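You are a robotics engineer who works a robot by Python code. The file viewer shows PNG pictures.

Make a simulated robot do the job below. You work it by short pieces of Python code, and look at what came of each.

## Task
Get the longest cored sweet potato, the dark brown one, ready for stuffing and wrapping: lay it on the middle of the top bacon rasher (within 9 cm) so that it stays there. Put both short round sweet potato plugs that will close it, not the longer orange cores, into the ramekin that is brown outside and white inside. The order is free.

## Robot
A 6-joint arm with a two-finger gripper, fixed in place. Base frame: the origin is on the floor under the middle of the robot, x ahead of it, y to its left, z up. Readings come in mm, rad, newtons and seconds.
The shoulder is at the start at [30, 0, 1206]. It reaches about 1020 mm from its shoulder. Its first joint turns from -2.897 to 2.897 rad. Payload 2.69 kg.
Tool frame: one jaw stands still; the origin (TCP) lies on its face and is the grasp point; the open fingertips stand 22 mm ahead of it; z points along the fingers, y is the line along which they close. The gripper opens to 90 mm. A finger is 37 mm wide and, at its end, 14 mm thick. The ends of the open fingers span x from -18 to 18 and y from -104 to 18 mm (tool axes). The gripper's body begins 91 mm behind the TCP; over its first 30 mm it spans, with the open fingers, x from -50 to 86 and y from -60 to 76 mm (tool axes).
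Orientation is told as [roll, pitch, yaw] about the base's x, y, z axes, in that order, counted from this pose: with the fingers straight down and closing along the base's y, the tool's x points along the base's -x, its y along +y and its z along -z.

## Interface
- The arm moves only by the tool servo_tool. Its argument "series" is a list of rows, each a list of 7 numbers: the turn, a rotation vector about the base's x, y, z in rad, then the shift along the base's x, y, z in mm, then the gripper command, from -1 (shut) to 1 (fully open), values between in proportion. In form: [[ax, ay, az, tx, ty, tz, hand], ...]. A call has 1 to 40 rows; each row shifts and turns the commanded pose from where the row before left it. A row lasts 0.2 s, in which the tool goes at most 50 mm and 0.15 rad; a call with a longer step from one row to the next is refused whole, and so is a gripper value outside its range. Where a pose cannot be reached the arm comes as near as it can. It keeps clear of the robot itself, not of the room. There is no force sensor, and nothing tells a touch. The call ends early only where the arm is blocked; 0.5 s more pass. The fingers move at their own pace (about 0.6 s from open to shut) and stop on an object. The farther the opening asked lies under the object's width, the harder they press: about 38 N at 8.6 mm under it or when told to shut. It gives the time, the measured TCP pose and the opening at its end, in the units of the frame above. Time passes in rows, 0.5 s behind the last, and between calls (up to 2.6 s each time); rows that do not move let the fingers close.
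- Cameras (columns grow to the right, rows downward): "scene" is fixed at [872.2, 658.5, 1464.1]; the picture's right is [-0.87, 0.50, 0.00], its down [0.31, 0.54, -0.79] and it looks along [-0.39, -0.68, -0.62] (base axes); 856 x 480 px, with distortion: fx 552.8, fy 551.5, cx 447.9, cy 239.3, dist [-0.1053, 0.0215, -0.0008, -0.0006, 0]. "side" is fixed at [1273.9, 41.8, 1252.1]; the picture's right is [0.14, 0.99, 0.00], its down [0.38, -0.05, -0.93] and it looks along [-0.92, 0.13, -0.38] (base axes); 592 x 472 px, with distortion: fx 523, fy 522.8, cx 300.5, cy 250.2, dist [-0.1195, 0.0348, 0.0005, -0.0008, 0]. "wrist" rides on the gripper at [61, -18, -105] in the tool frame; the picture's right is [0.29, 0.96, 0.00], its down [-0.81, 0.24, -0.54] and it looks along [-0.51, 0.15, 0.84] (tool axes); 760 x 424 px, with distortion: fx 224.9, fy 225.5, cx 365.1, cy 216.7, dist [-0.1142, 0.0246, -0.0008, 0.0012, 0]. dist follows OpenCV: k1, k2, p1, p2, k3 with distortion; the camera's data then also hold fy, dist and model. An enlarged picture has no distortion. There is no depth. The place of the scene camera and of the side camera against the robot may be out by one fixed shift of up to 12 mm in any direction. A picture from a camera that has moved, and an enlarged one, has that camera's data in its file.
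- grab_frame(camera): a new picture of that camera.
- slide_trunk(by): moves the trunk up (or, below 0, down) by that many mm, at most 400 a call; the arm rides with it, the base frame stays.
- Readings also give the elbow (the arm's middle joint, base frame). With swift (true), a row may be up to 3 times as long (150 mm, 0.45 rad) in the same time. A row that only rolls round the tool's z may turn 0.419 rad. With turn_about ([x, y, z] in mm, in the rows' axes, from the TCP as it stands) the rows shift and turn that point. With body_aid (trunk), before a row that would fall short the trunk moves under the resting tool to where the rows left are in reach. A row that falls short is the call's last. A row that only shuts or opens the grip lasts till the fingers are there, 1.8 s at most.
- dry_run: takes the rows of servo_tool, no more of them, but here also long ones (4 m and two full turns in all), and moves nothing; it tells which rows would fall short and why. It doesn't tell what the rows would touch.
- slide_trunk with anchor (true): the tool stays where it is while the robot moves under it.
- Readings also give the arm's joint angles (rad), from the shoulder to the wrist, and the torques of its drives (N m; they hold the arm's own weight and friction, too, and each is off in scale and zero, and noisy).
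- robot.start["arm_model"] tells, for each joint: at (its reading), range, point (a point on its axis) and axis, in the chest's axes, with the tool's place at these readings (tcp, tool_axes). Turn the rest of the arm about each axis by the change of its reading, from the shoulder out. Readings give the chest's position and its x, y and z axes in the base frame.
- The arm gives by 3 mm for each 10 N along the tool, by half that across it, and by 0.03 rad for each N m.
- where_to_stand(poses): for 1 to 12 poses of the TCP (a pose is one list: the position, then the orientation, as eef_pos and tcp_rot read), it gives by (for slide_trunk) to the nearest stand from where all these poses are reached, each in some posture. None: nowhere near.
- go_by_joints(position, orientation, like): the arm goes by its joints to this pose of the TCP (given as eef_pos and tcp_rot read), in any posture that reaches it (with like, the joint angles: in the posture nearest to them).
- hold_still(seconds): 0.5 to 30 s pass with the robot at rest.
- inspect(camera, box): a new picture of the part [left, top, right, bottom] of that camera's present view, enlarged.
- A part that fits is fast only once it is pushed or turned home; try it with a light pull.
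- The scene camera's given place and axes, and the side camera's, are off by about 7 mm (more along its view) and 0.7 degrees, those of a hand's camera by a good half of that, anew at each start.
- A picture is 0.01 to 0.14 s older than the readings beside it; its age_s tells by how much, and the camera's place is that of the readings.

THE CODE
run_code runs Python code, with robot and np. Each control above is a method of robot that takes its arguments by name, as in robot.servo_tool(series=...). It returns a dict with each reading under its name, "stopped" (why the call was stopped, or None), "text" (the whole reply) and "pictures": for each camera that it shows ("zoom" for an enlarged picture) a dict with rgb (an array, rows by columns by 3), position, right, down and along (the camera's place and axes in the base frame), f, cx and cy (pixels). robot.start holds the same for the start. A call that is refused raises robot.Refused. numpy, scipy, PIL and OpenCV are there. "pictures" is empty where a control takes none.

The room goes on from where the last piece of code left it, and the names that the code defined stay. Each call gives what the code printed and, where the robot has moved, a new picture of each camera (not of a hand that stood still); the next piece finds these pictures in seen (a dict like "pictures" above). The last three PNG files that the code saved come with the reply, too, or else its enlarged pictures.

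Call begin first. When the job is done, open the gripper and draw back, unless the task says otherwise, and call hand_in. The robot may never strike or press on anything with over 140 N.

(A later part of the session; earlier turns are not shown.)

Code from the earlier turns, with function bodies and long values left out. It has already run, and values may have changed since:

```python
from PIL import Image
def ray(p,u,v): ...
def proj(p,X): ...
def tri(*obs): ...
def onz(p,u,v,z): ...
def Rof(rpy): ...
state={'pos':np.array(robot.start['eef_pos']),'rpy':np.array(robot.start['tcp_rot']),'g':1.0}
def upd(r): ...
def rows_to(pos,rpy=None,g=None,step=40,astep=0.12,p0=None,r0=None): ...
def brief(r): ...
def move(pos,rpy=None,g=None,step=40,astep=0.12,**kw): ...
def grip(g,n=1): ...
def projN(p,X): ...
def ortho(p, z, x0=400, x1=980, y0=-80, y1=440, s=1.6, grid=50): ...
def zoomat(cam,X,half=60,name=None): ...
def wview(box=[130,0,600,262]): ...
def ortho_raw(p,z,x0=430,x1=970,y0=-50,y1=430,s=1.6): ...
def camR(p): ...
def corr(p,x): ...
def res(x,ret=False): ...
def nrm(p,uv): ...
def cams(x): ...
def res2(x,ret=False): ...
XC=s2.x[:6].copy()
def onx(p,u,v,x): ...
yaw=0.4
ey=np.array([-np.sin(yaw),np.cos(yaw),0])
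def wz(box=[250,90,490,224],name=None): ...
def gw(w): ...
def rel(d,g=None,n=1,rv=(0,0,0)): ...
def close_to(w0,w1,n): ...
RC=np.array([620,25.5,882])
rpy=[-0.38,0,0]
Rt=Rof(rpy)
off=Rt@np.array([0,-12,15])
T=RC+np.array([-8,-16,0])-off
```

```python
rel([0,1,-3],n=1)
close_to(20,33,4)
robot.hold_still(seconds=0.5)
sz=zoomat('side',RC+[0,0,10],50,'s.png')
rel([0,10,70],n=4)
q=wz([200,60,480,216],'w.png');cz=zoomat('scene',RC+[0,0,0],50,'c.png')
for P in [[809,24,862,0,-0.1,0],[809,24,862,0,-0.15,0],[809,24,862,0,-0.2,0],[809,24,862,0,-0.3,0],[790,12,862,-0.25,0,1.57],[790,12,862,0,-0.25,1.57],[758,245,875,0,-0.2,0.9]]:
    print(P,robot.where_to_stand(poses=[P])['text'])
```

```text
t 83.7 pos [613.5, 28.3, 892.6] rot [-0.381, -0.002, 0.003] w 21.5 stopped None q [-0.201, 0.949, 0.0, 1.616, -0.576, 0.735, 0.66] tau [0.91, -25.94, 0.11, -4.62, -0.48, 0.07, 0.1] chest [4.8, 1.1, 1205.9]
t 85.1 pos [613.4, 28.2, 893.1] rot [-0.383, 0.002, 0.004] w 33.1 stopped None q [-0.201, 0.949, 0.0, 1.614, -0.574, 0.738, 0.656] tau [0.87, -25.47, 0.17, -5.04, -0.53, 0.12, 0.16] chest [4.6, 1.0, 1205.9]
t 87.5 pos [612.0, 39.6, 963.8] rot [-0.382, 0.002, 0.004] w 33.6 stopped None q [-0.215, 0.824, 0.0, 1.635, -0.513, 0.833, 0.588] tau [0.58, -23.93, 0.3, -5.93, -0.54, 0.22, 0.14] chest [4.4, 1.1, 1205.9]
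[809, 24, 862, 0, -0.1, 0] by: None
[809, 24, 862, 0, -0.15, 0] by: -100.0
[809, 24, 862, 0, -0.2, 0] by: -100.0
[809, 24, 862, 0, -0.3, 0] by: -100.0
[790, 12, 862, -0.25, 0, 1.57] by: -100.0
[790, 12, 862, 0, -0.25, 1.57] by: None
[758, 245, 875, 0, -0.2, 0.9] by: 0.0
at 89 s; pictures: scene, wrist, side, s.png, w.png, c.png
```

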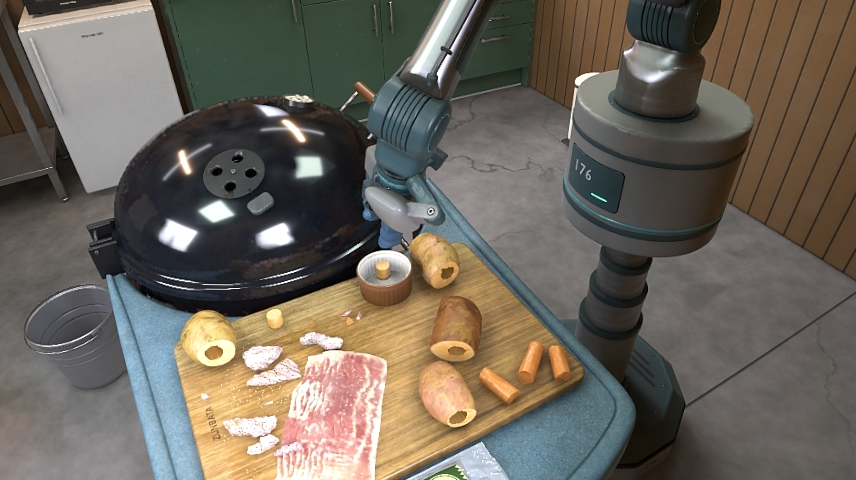

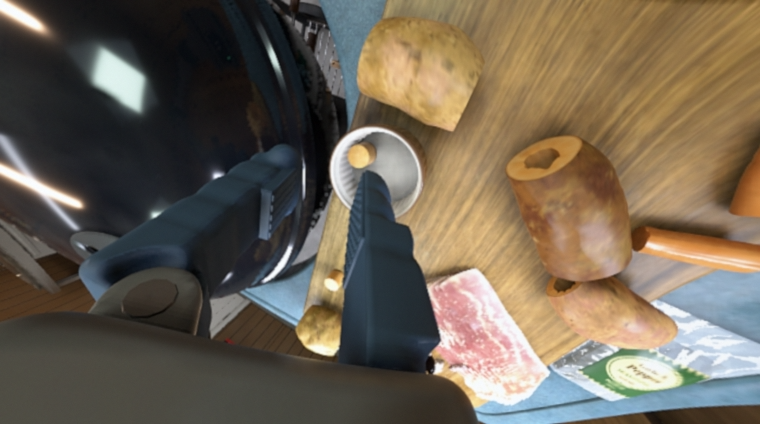

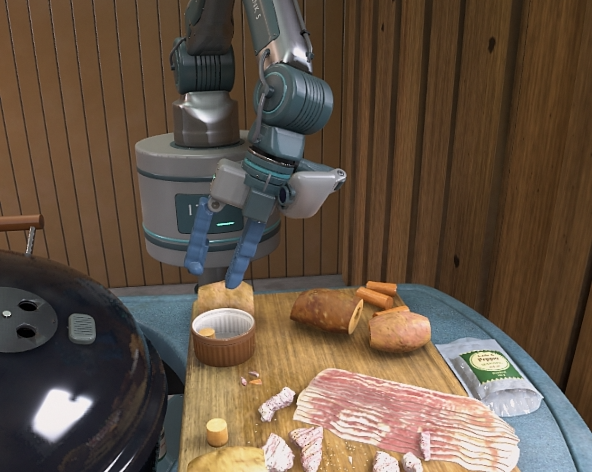

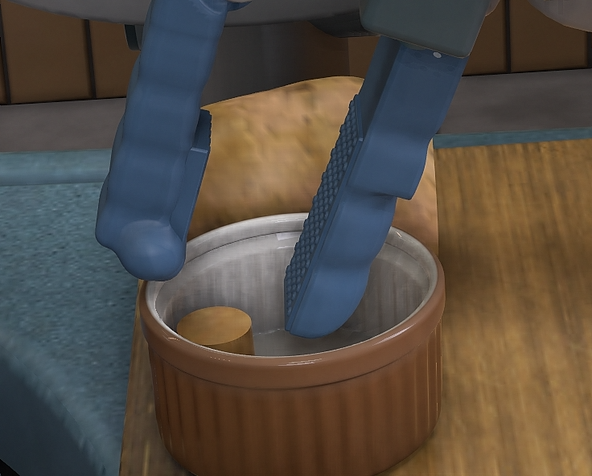

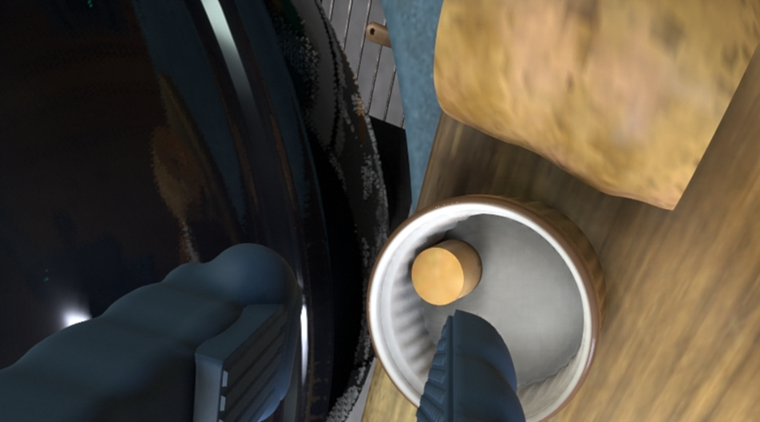

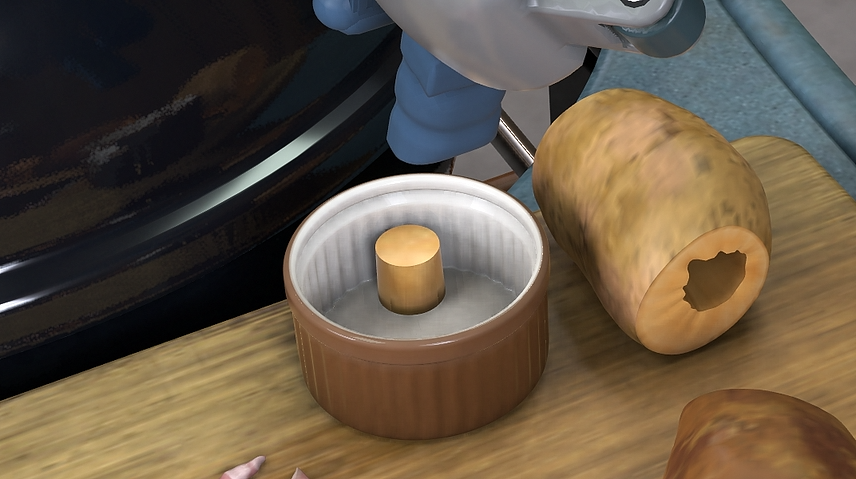

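```python
move([640,80,1090],[0,-0.2,0],g=0.0)
r=upd(robot.slide_trunk(by=-100));brief(r)
print(robot.dry_run(series=[[0,0,0,*(np.array([790,35,960])-state['pos']),0],[0,0,0,14,-4,-97,0]])['text'])
move([740,50,990],[0,-0.2,0],step=30)
robot.hold_still(seconds=0.5)
qa=wz([150,50,500,245],'w.png')
Image.fromarray(ortho(qa,857,740,900,-70,110,4,10)).save('o.png')
```

```text
t 93.8 pos [638.6, 78.4, 1088.0] rot [0.003, -0.204, 0.0] w 44.2 stopped None q [-0.14, 0.555, 0.0, 1.702, -0.04, 0.682, 0.166] tau [1.51, -21.0, 0.13, -7.69, -0.18, -0.62, 0.06] chest [2.8, 0.5, 1205.2]
t 95.7 pos [639.0, 78.8, 988.6] rot [0.003, -0.204, 0.0] w 44.2 stopped None q [-0.14, 0.555, 0.0, 1.7, -0.04, 0.682, 0.168] tau [1.08, -21.37, 0.37, -7.68, -0.19, -0.7, 0.05] chest [3.0, -0.1, 1106.2]
every row is in reach
t 97.1 pos [741.0, 50.0, 988.8] rot [0.004, -0.191, 0.0] w 44.2 stopped None q [-0.075, 0.778, 0.0, 1.283, -0.014, 0.883, 0.082] tau [0.85, -26.27, 0.11, -8.53, -0.28, -0.58, 0.15] chest [5.6, 0.2, 1107.3]
at 98 s; pictures: scene, wrist, side, w.png, o.png
```

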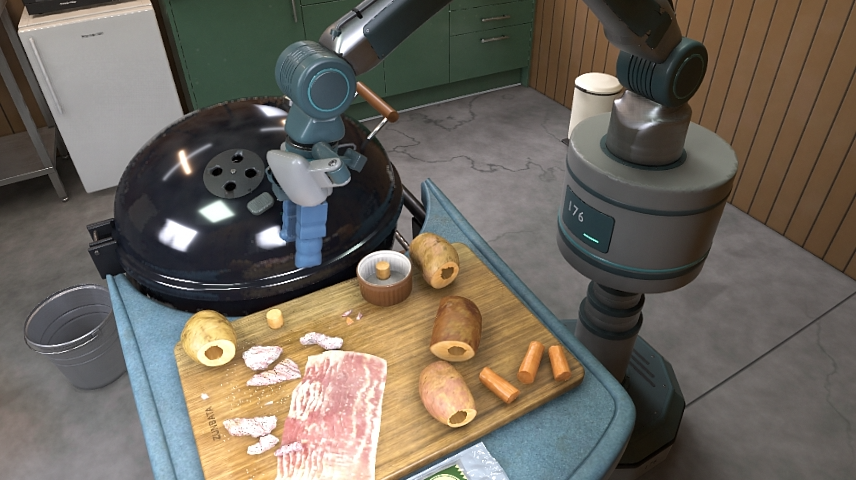

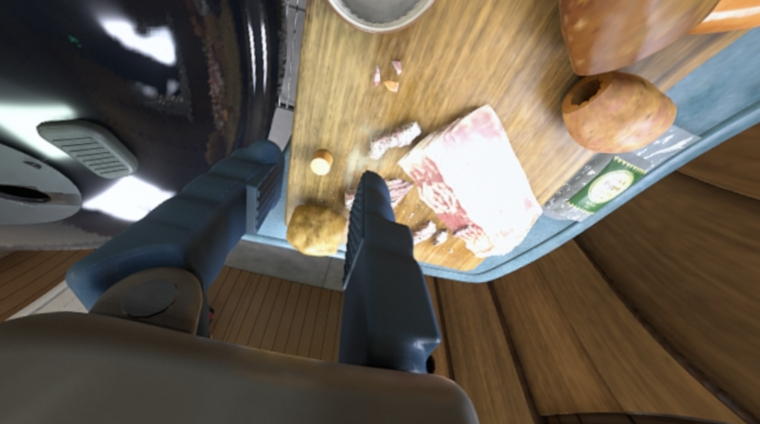

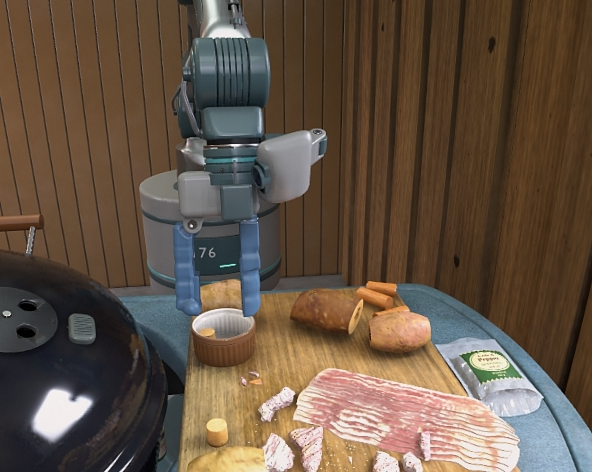

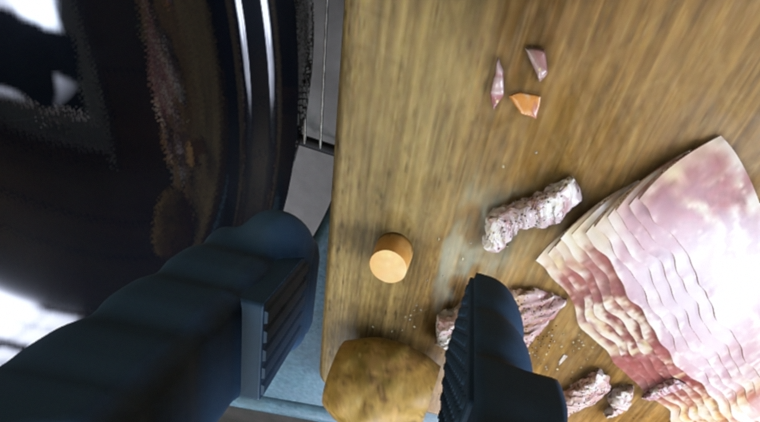

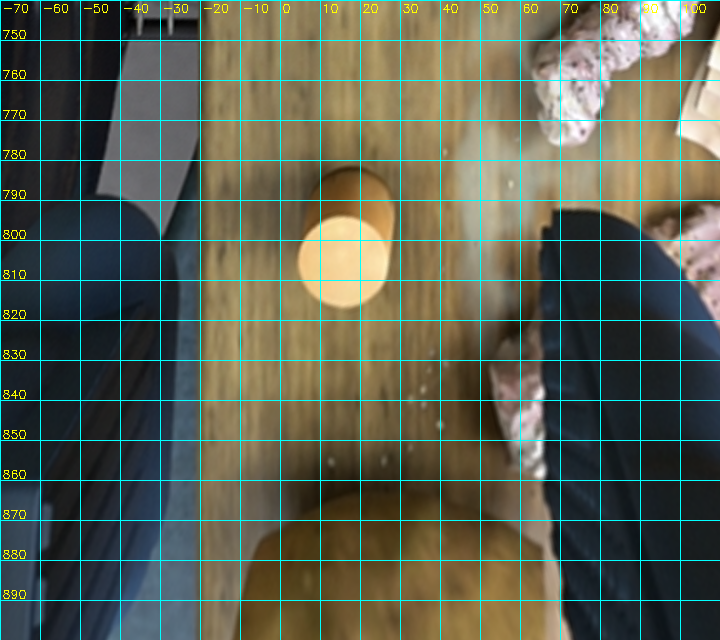

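```python
sc=seen['scene'];sd=seen['side'];wr=corr(seen['wrist'],XC)
# lid outline points
for z in (860,880,900,920):
    print(z,'side',onz(sd,167,385,z),onz(sd,160,440,z),'wrist',onz(wr,281,90,z),onz(wr,280,20,z),onz(wr,272,130,z),'scene',onz(sc,230,309,z),onz(sc,300,295,z),onz(sc,160,300,z))
Image.fromarray(np.hstack([ortho(sc,880,500,950,-200,60,2,20),ortho(wr,880,500,950,-200,60,2,20),ortho(sd,880,500,950,-200,60,2,20)])).save('o.png')
z=robot.inspect(camera='side',box=[60,320,260,472])
Image.fromarray(z['pictures']['zoom']['rgb']).save('s.png')
```

```text
860 side [734.473 -48.431 860.   ] [831.561 -47.344 860.   ] wrist [731.576 -33.675 860.   ] [677.24  -38.822 860.   ] [774.257 -40.632 860.   ] scene [868.58  -23.897 860.   ] [762.72   -0.361 860.   ] [964.577 -99.865 860.   ]
880 side [761.988 -43.828 880.   ] [854.124 -42.797 880.   ] wrist [724.917 -27.209 880.   ] [675.459 -31.893 880.   ] [763.767 -33.541 880.   ] scene [868.699  -1.305 880.   ] [766.345  21.452 880.   ] [961.518 -74.758 880.   ]
900 side [789.503 -39.226 900.   ] [876.687 -38.25  900.   ] wrist [718.258 -20.742 900.   ] [673.677 -24.965 900.   ] [753.277 -26.45  900.   ] scene [868.819  21.287 900.   ] [769.969  43.265 900.   ] [958.46 -49.65 900.  ]
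920 side [817.017 -34.624 920.   ] [899.249 -33.703 920.   ] wrist [711.599 -14.276 920.   ] [671.896 -18.037 920.   ] [742.786 -19.359 920.   ] scene [868.939  43.879 920.   ] [773.594  65.078 920.   ] [955.402 -24.543 920.   ]
at 101 s; pictures: o.png, s.png
```

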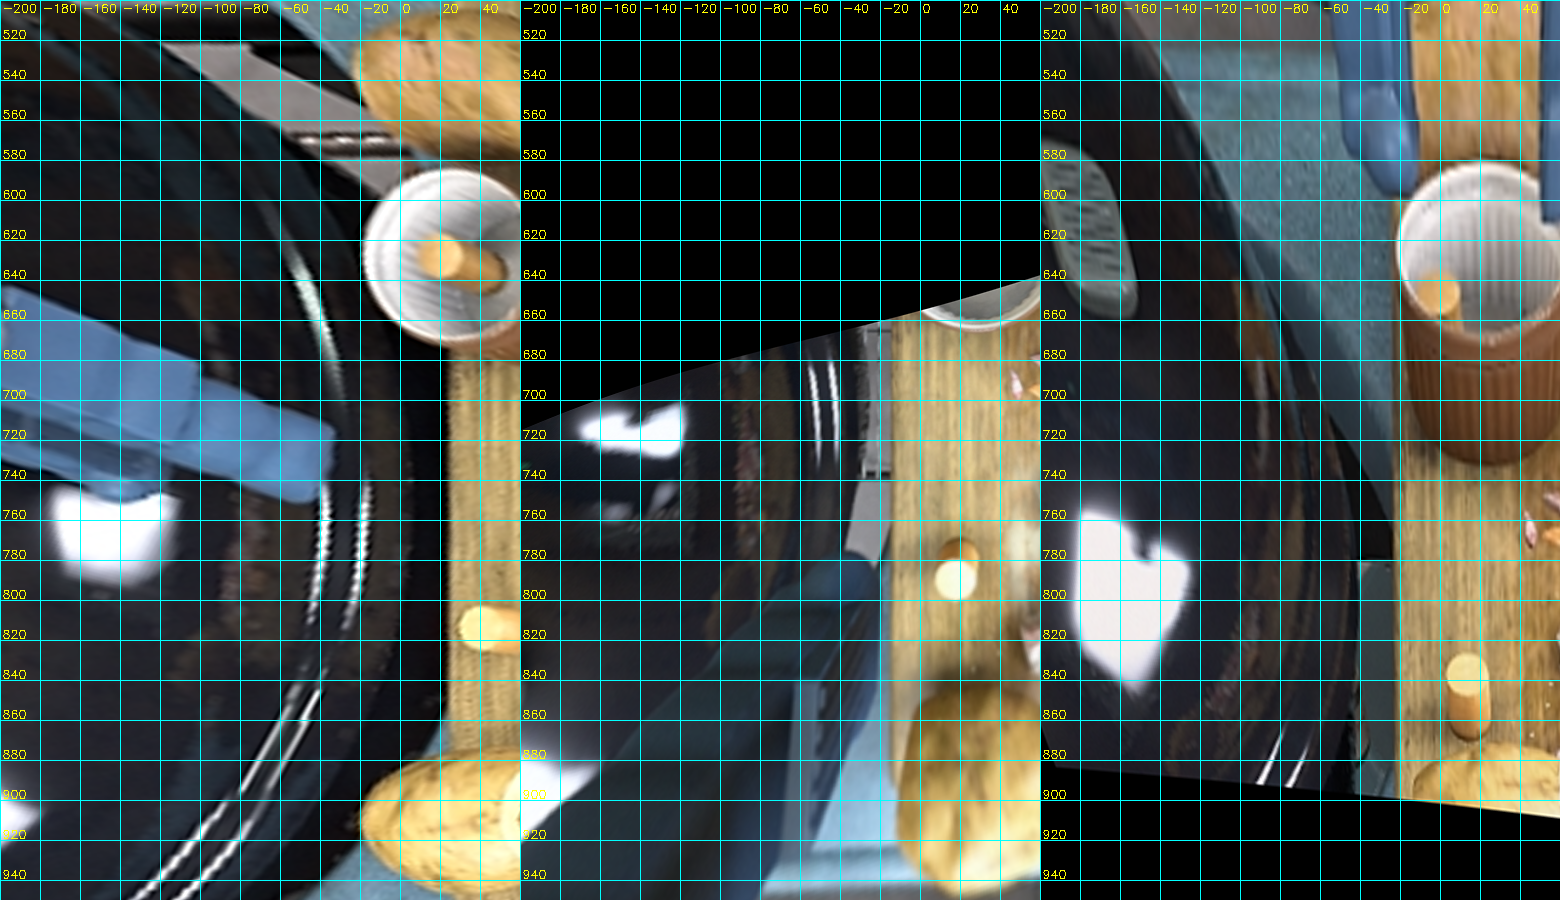

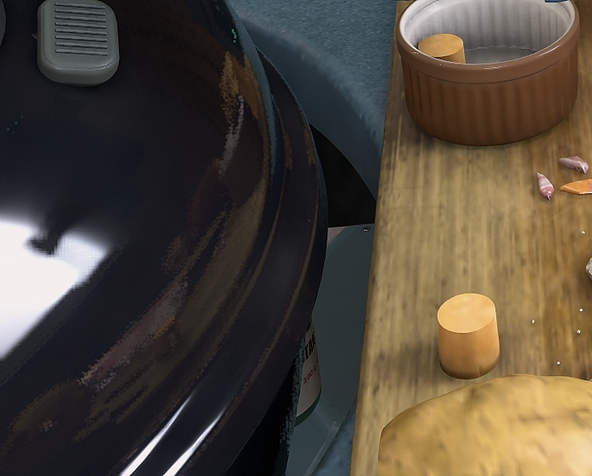

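```python
rpy=[0,-0.19,0.15];Rt=Rof(rpy)
T=np.array([805,16,852])-Rt@np.array([0,-15.5,12]);print(T)
print(robot.dry_run(series=rows_to(T+[0,0,60],rpy,gw(39))+[[0,0,0,0,0,-65,gw(39)]])['text'])
move(T+[-5,0,70],rpy,g=gw(39),step=25)
move(T+[0,0,28],rpy,step=12)
robot.hold_still(seconds=0.5)
q=wz([250,100,460,218],'w.png')
Image.fromarray(ortho(q,857,760,860,-40,80,5,10)).save('o.png')
sz=zoomat('side',[805,16,870],50,'s.png')
```

```text
[800.443  30.987 863.784]
every row is in reach
t 104.6 pos [794.8, 30.0, 933.9] rot [-0.008, -0.191, 0.149] w 38.5 stopped None q [-0.035, 0.986, 0.0, 1.03, 0.019, 0.932, -0.124] tau [0.67, -28.99, 0.22, -8.16, -0.2, -0.66, 0.11] chest [5.8, 0.1, 1107.3]
t 105.9 pos [800.5, 30.3, 891.0] rot [0.0, -0.196, 0.148] w 38.5 stopped None q [-0.033, 1.056, 0.0, 1.011, 0.028, 0.876, -0.131] tau [0.86, -30.13, 0.14, -8.21, -0.11, -0.71, 0.09] chest [5.9, 0.1, 1107.3]
at 107 s; pictures: scene, wrist, side, w.png, o.png, s.png
```

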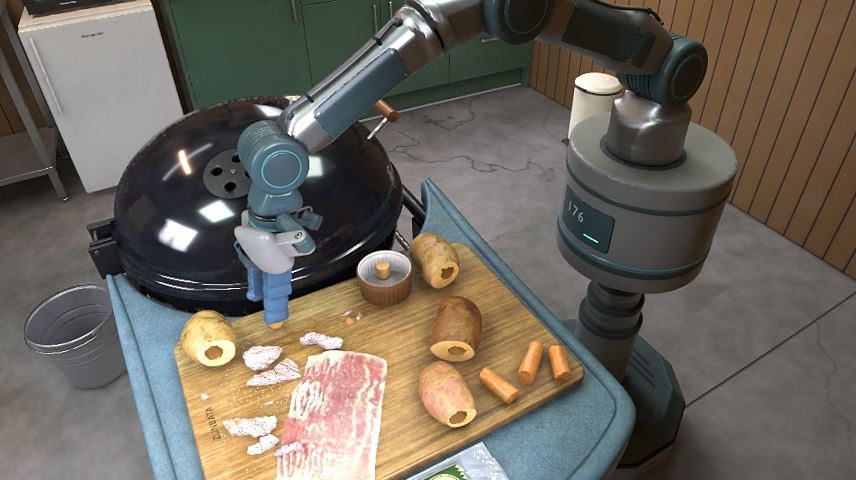

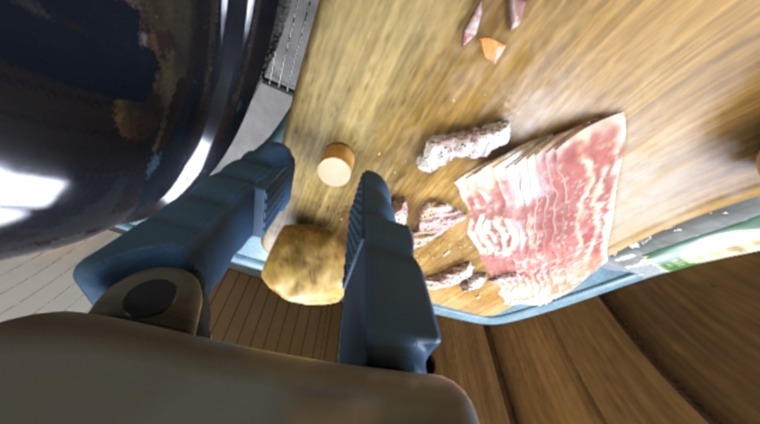

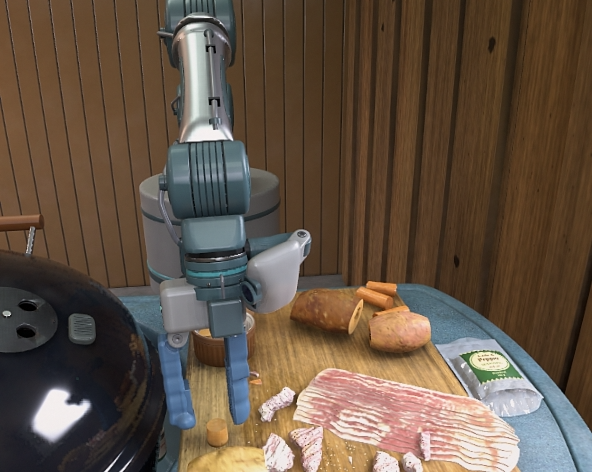

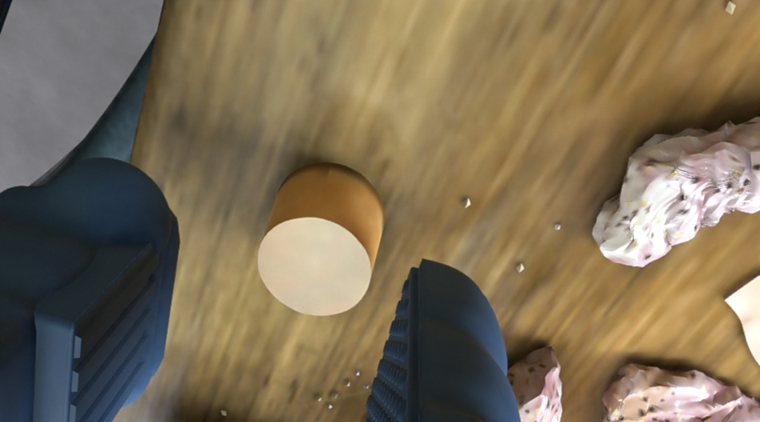

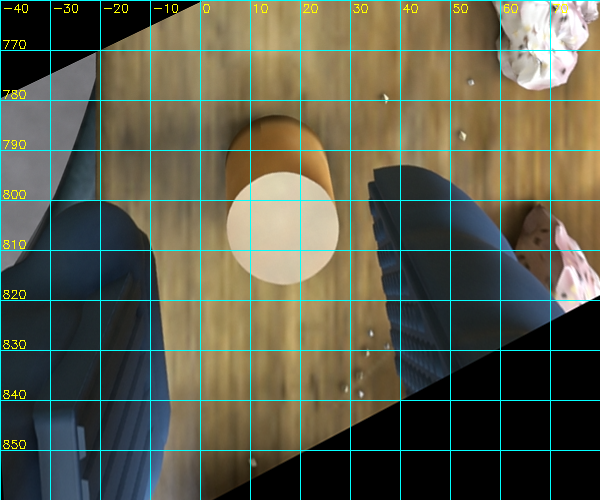

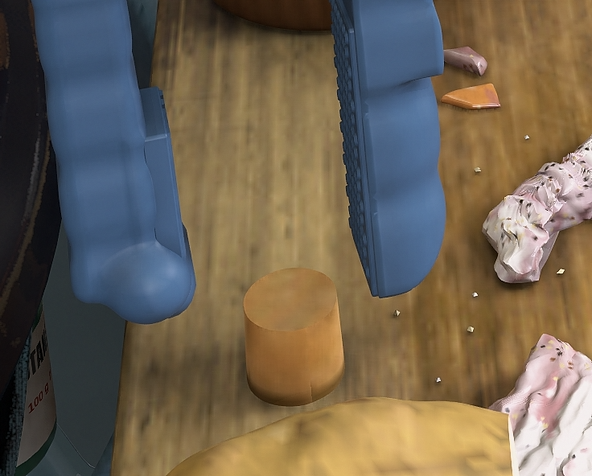

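```python
move([801,30,864.5],rpy,step=8)
robot.hold_still(seconds=0.5)
q=wz([260,120,460,232],'w.png')
sz=zoomat('side',[805,16,860],50,'s.png');cz=zoomat('scene',[805,16,860],40,'c.png')
```

```text
t 111.4 pos [801.0, 30.3, 866.1] rot [0.005, -0.184, 0.146] w 38.5 stopped None q [-0.031, 1.096, 0.0, 0.998, 0.035, 0.857, -0.136] tau [0.82, -30.26, -0.02, -7.99, -0.18, -0.67, 0.11] chest [5.9, 0.1, 1107.3]
at 113 s; pictures: scene, wrist, side, w.png, s.png, c.png
```

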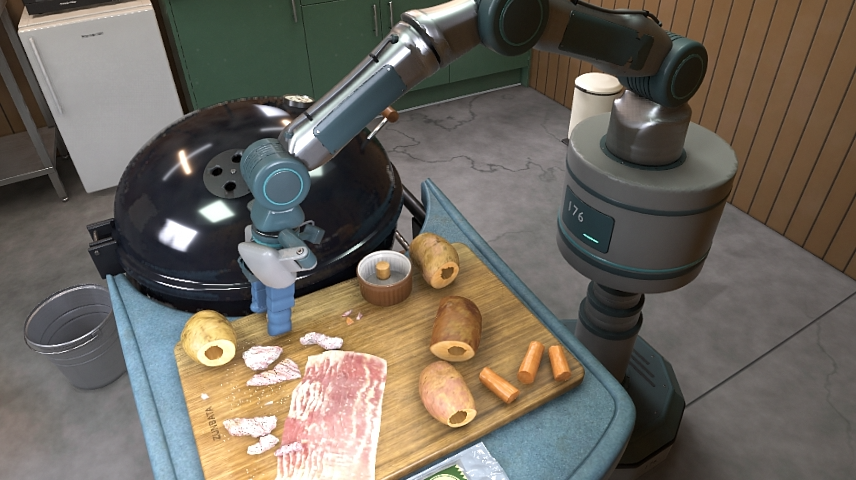

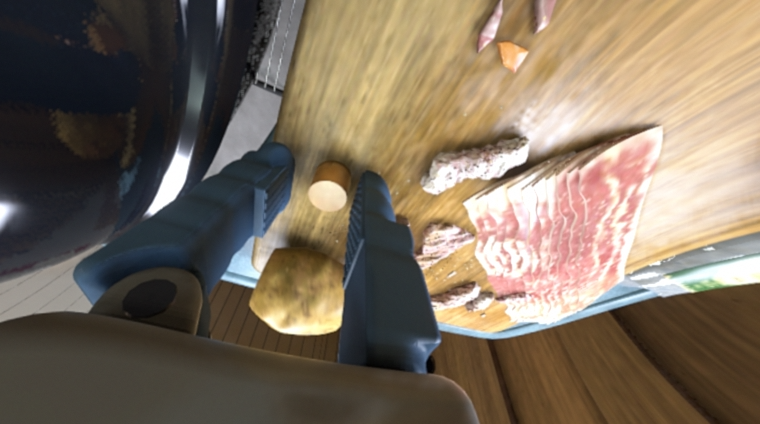

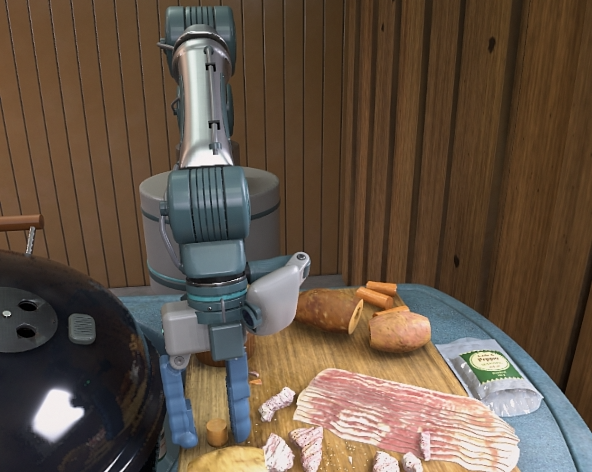

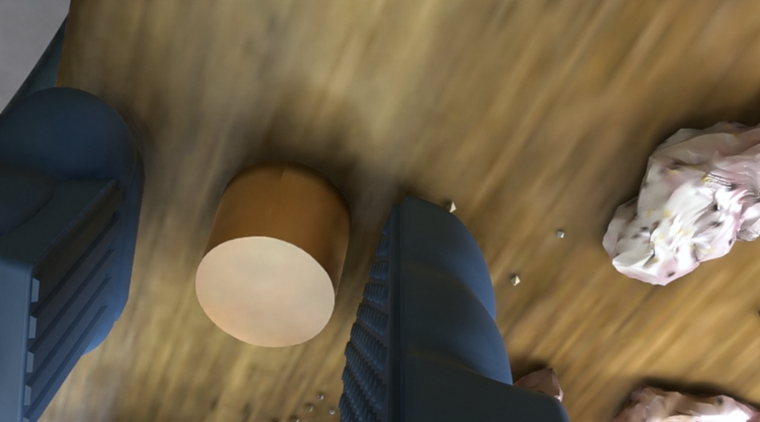

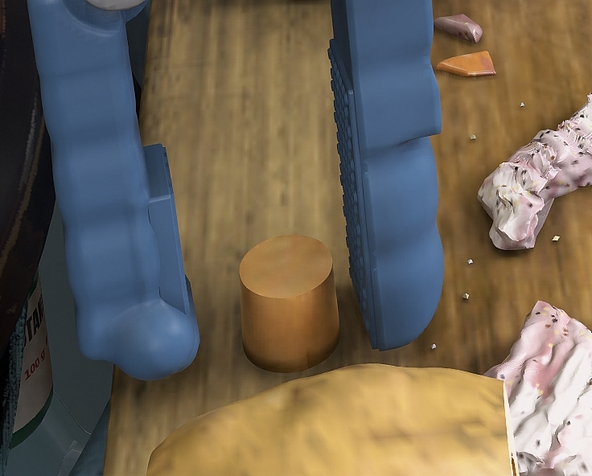

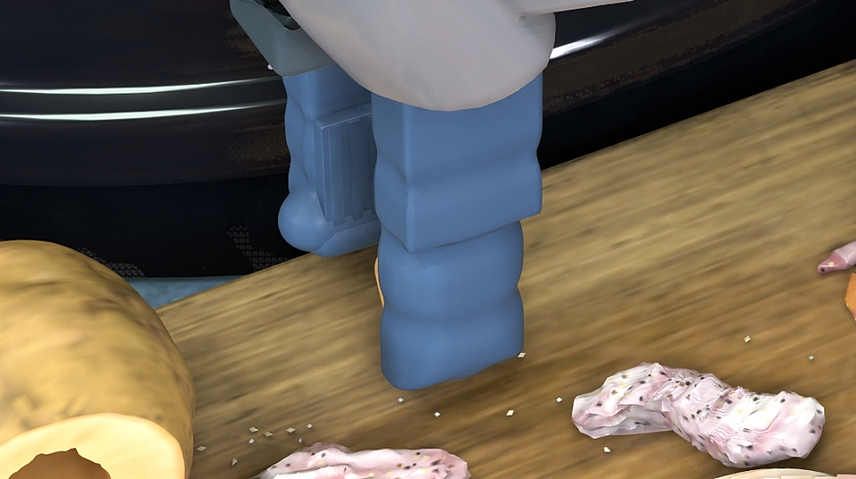

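```python
rel([0.4,-3,-1])
close_to(38.5,17,6)
q=wz([260,120,460,232],'w.png')
rel([-4,3,35],n=3)
sz=zoomat('side',[805,16,880],50,'s.png');q=wz([260,120,460,232],'w2.png')
```

```text
t 116.5 pos [801.8, 28.3, 862.8] rot [0.005, -0.184, 0.146] w 38.5 stopped None q [-0.028, 1.101, 0.0, 0.993, 0.037, 0.857, -0.14] tau [0.69, -30.43, 0.26, -8.03, -0.15, -0.71, 0.11] chest [5.9, 0.1, 1107.3]
t 118.1 pos [800.8, 28.0, 865.1] rot [0.006, -0.183, 0.154] w 21.7 stopped None q [-0.028, 1.101, 0.0, 0.99, 0.037, 0.866, -0.148] tau [1.21, -29.18, 0.1, -7.78, -0.07, -0.36, 0.06] chest [5.8, 0.1, 1107.3]
t 119.7 pos [795.7, 32.4, 899.8] rot [0.006, -0.183, 0.154] w 21.7 stopped None q [-0.033, 1.044, 0.0, 1.009, 0.035, 0.902, -0.141] tau [1.34, -29.68, 0.18, -8.63, -0.02, -0.5, 0.07] chest [5.8, 0.1, 1107.3]
at 120 s; pictures: scene, wrist, side, w.png, s.png, w2.png
```

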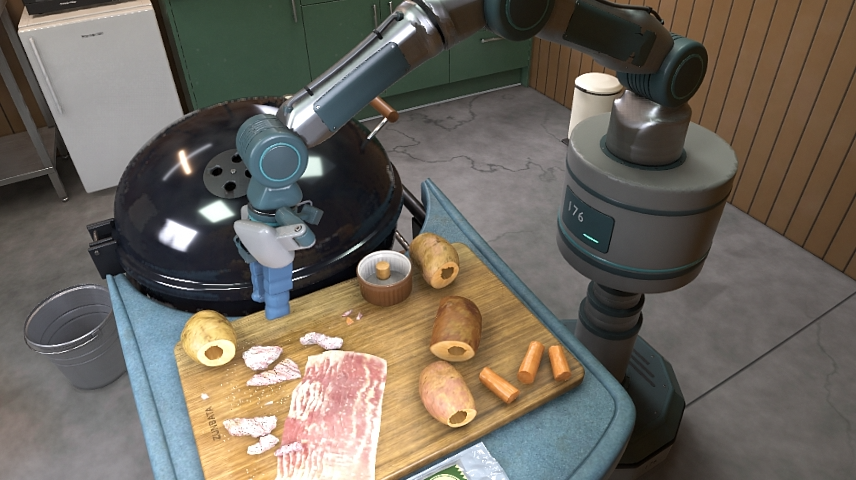

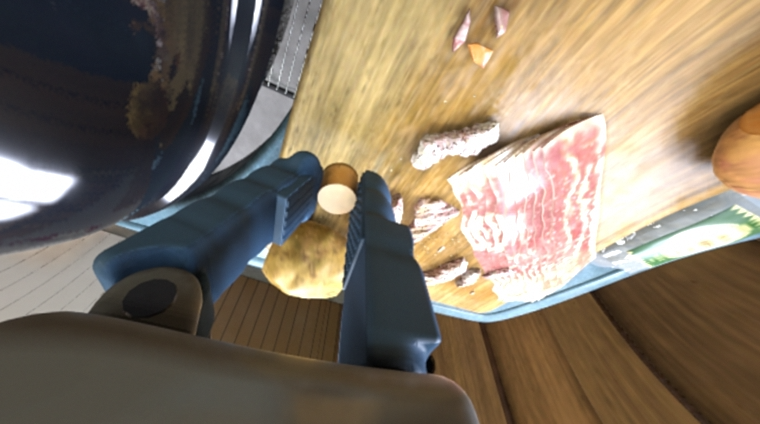

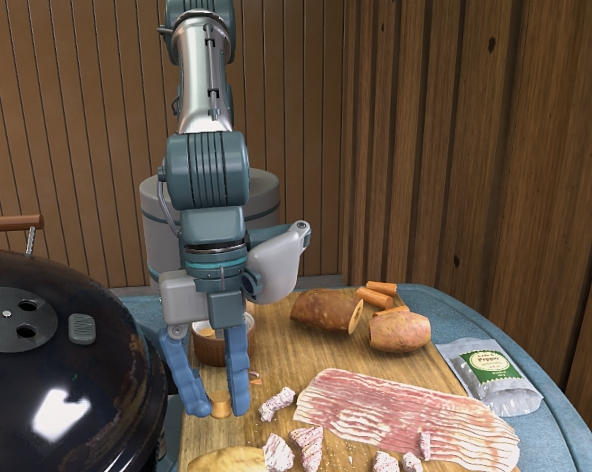

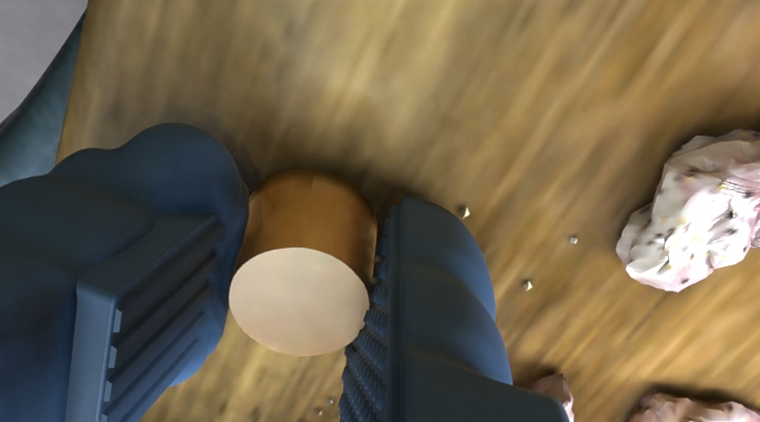

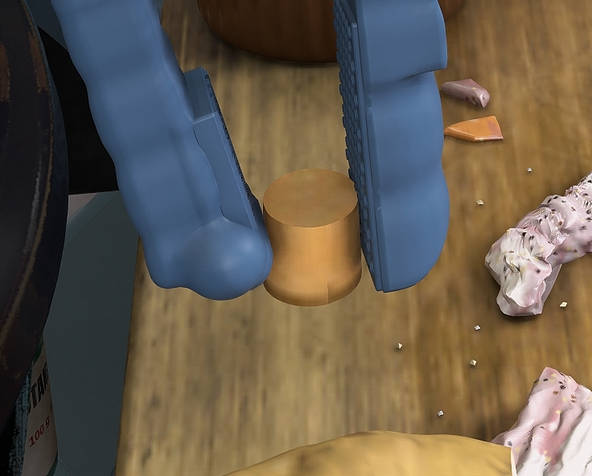

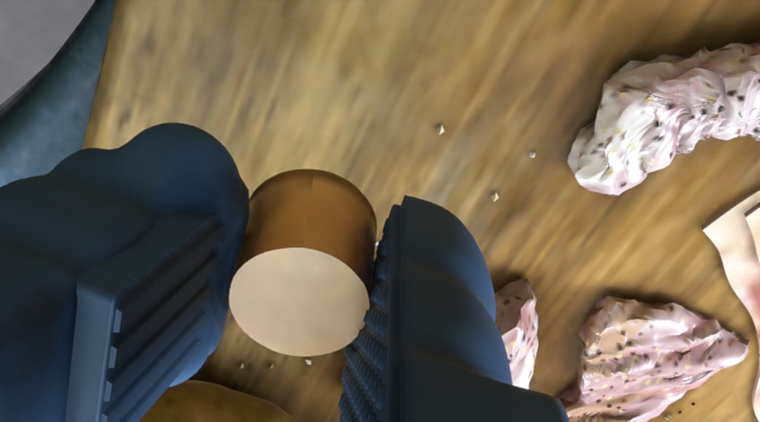

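```python
move([780,45,965],rpy,step=25)
rpy=[-0.33,-0.12,0.5];Rt=Rof(rpy);off=Rt@np.array([0,-12,15])
T=RC+np.array([11,-3,0])-off;print(T)
print(robot.dry_run(series=rows_to([T[0],T[1],965],rpy)+[[0,0,0,0,0,-75,state['g']]])['text'])
move([T[0],T[1],965],rpy,step=30)
move([T[0],T[1],915],rpy,step=15)
robot.hold_still(seconds=0.5)
q=wz([200,90,480,246],'w.png')
sz=zoomat('side',RC+[0,0,10],50,'s.png');cz=zoomat('scene',RC+[0,0,10],50,'c.png')
```

```text
t 124.1 pos [778.4, 45.7, 963.7] rot [-0.001, -0.191, 0.15] w 21.7 stopped None q [-0.054, 0.913, 0.0, 1.096, 0.021, 0.939, -0.105] tau [0.98, -28.48, 0.12, -8.63, -0.07, -0.57, 0.07] chest [5.5, 0.3, 1107.3]
[622.145  36.137 892.228]
every row is in reach
t 126.0 pos [624.3, 35.2, 964.3] rot [-0.328, -0.125, 0.498] w 21.7 stopped None q [-0.164, 0.553, 0.0, 1.815, -0.492, 0.6, 0.075] tau [1.19, -21.78, 0.02, -6.74, -0.42, -0.42, 0.1] chest [3.4, 1.1, 1106.3]
t 127.4 pos [624.0, 35.6, 915.9] rot [-0.331, -0.116, 0.503] w 21.7 stopped None q [-0.168, 0.635, 0.0, 1.833, -0.576, 0.522, 0.168] tau [1.17, -21.7, 0.23, -6.02, -0.39, -0.47, 0.08] chest [3.4, 1.1, 1106.3]
at 129 s; pictures: scene, wrist, side, w.png, s.png, c.png
```

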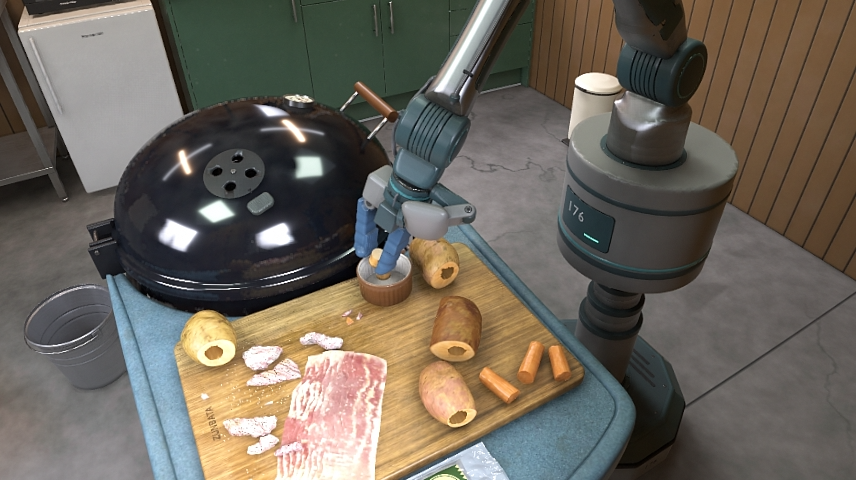

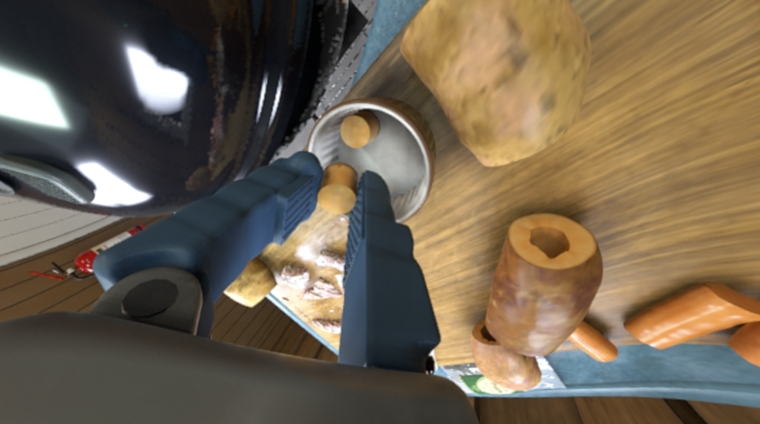

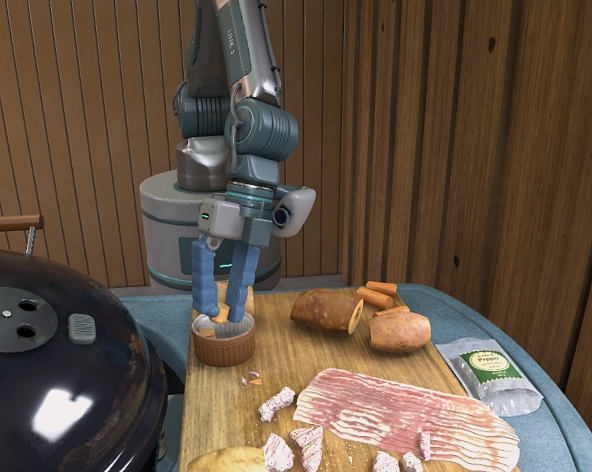

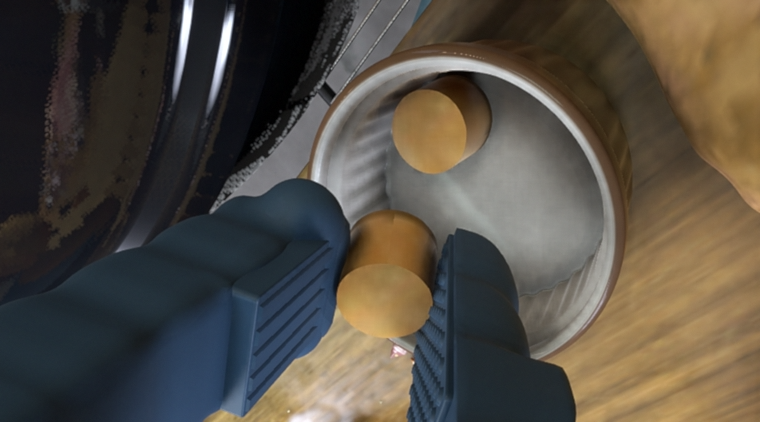

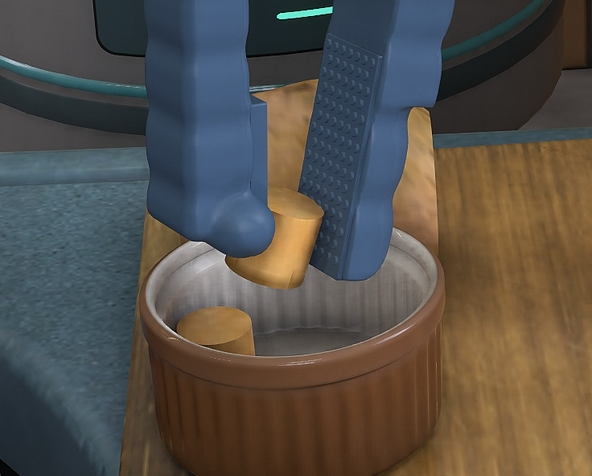

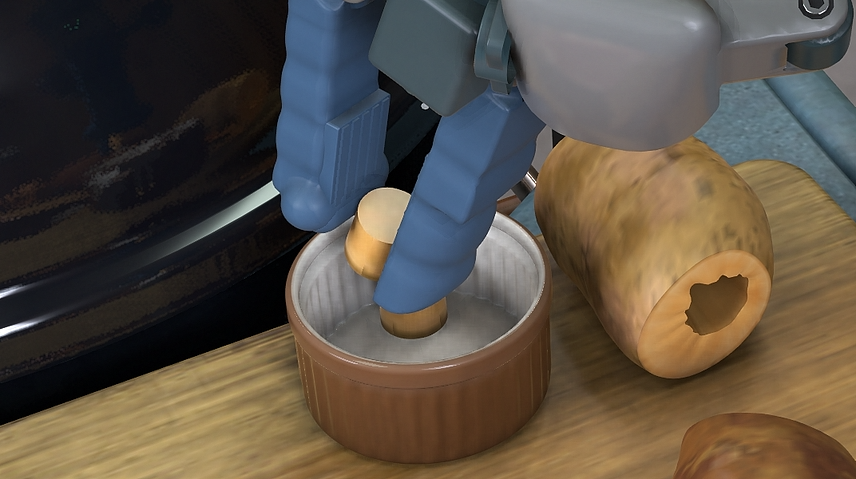

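```python
move([621,36,895],rpy,step=7)
q=wz([200,90,480,246],'w.png')
sz=zoomat('side',RC+[0,0,10],50,'s.png');cz=zoomat('scene',RC+[0,0,10],50,'c.png')
```

```text
t 133.1 pos [620.6, 36.9, 895.5] rot [-0.331, -0.116, 0.503] w 21.7 stopped None q [-0.171, 0.667, 0.0, 1.845, -0.621, 0.485, 0.222] tau [1.26, -21.43, 0.17, -6.19, -0.4, -0.24, 0.09] chest [3.2, 1.2, 1106.3]
at 134 s; pictures: scene, wrist, side, w.png, s.png, c.png
```

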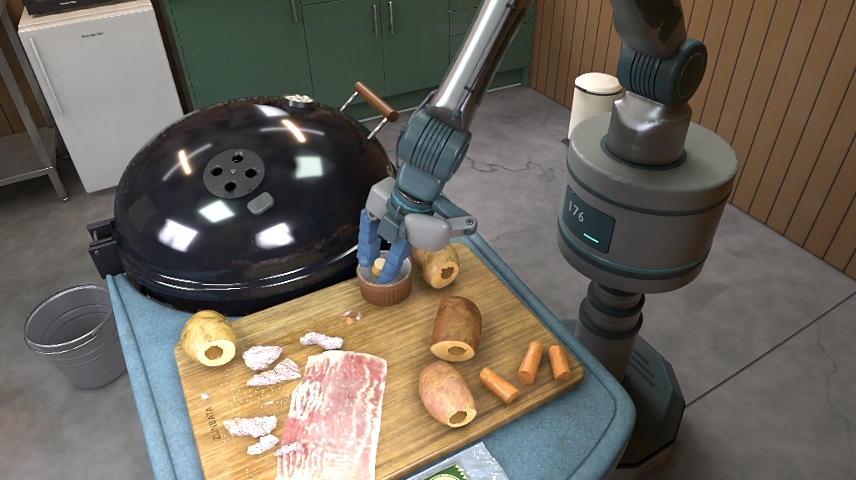

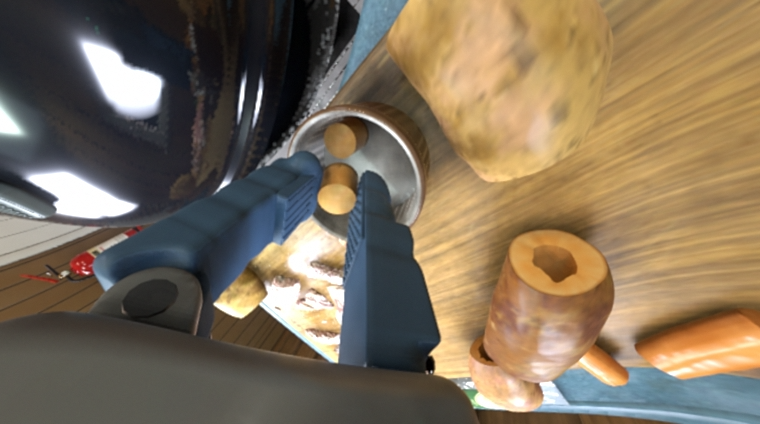

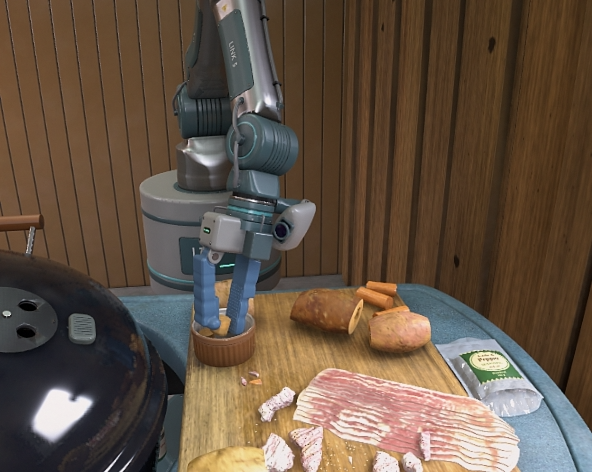

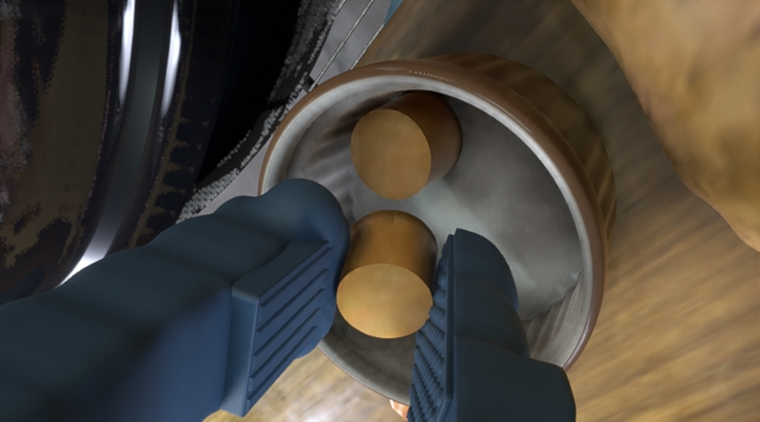

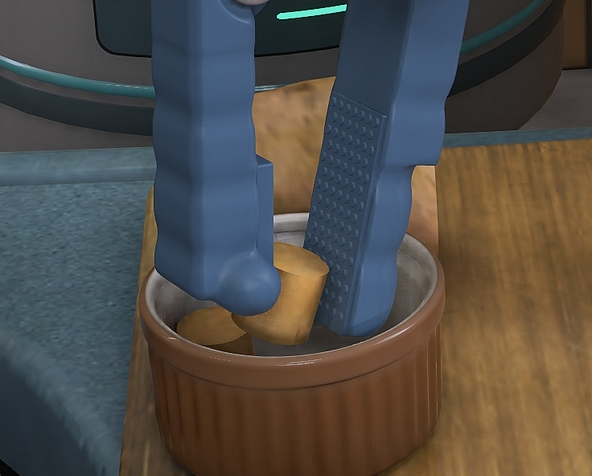

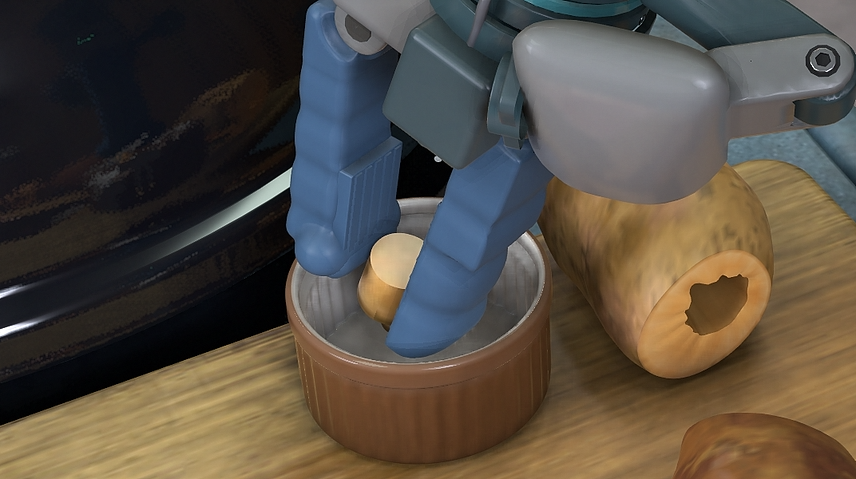

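```python
rel([0,0,-2])
close_to(20,33,4)
robot.hold_still(seconds=0.5)
rel([-4,8,75],n=4)
q=wz([200,40,480,196],'w.png');cz=zoomat('scene',RC+[0,0,0],50,'c.png')
```

```text
t 137.5 pos [618.9, 36.0, 893.9] rot [-0.331, -0.116, 0.503] w 21.7 stopped None q [-0.171, 0.668, 0.0, 1.847, -0.625, 0.482, 0.227] tau [0.8, -21.92, 0.39, -5.69, -0.48, -0.42, 0.14] chest [3.3, 1.1, 1106.3]
t 138.8 pos [619.2, 35.4, 893.8] rot [-0.332, -0.123, 0.499] w 32.7 stopped None q [-0.169, 0.667, 0.0, 1.852, -0.632, 0.476, 0.239] tau [1.06, -22.01, 0.21, -5.87, -0.38, -0.38, 0.12] chest [3.2, 1.1, 1106.3]
t 140.8 pos [615.6, 42.4, 967.0] rot [-0.331, -0.122, 0.499] w 32.7 stopped None q [-0.183, 0.538, 0.0, 1.836, -0.503, 0.604, 0.101] tau [0.83, -20.26, 0.5, -6.88, -0.43, -0.32, 0.08] chest [3.0, 1.1, 1106.3]
at 141 s; pictures: scene, wrist, side, w.png, c.png
```

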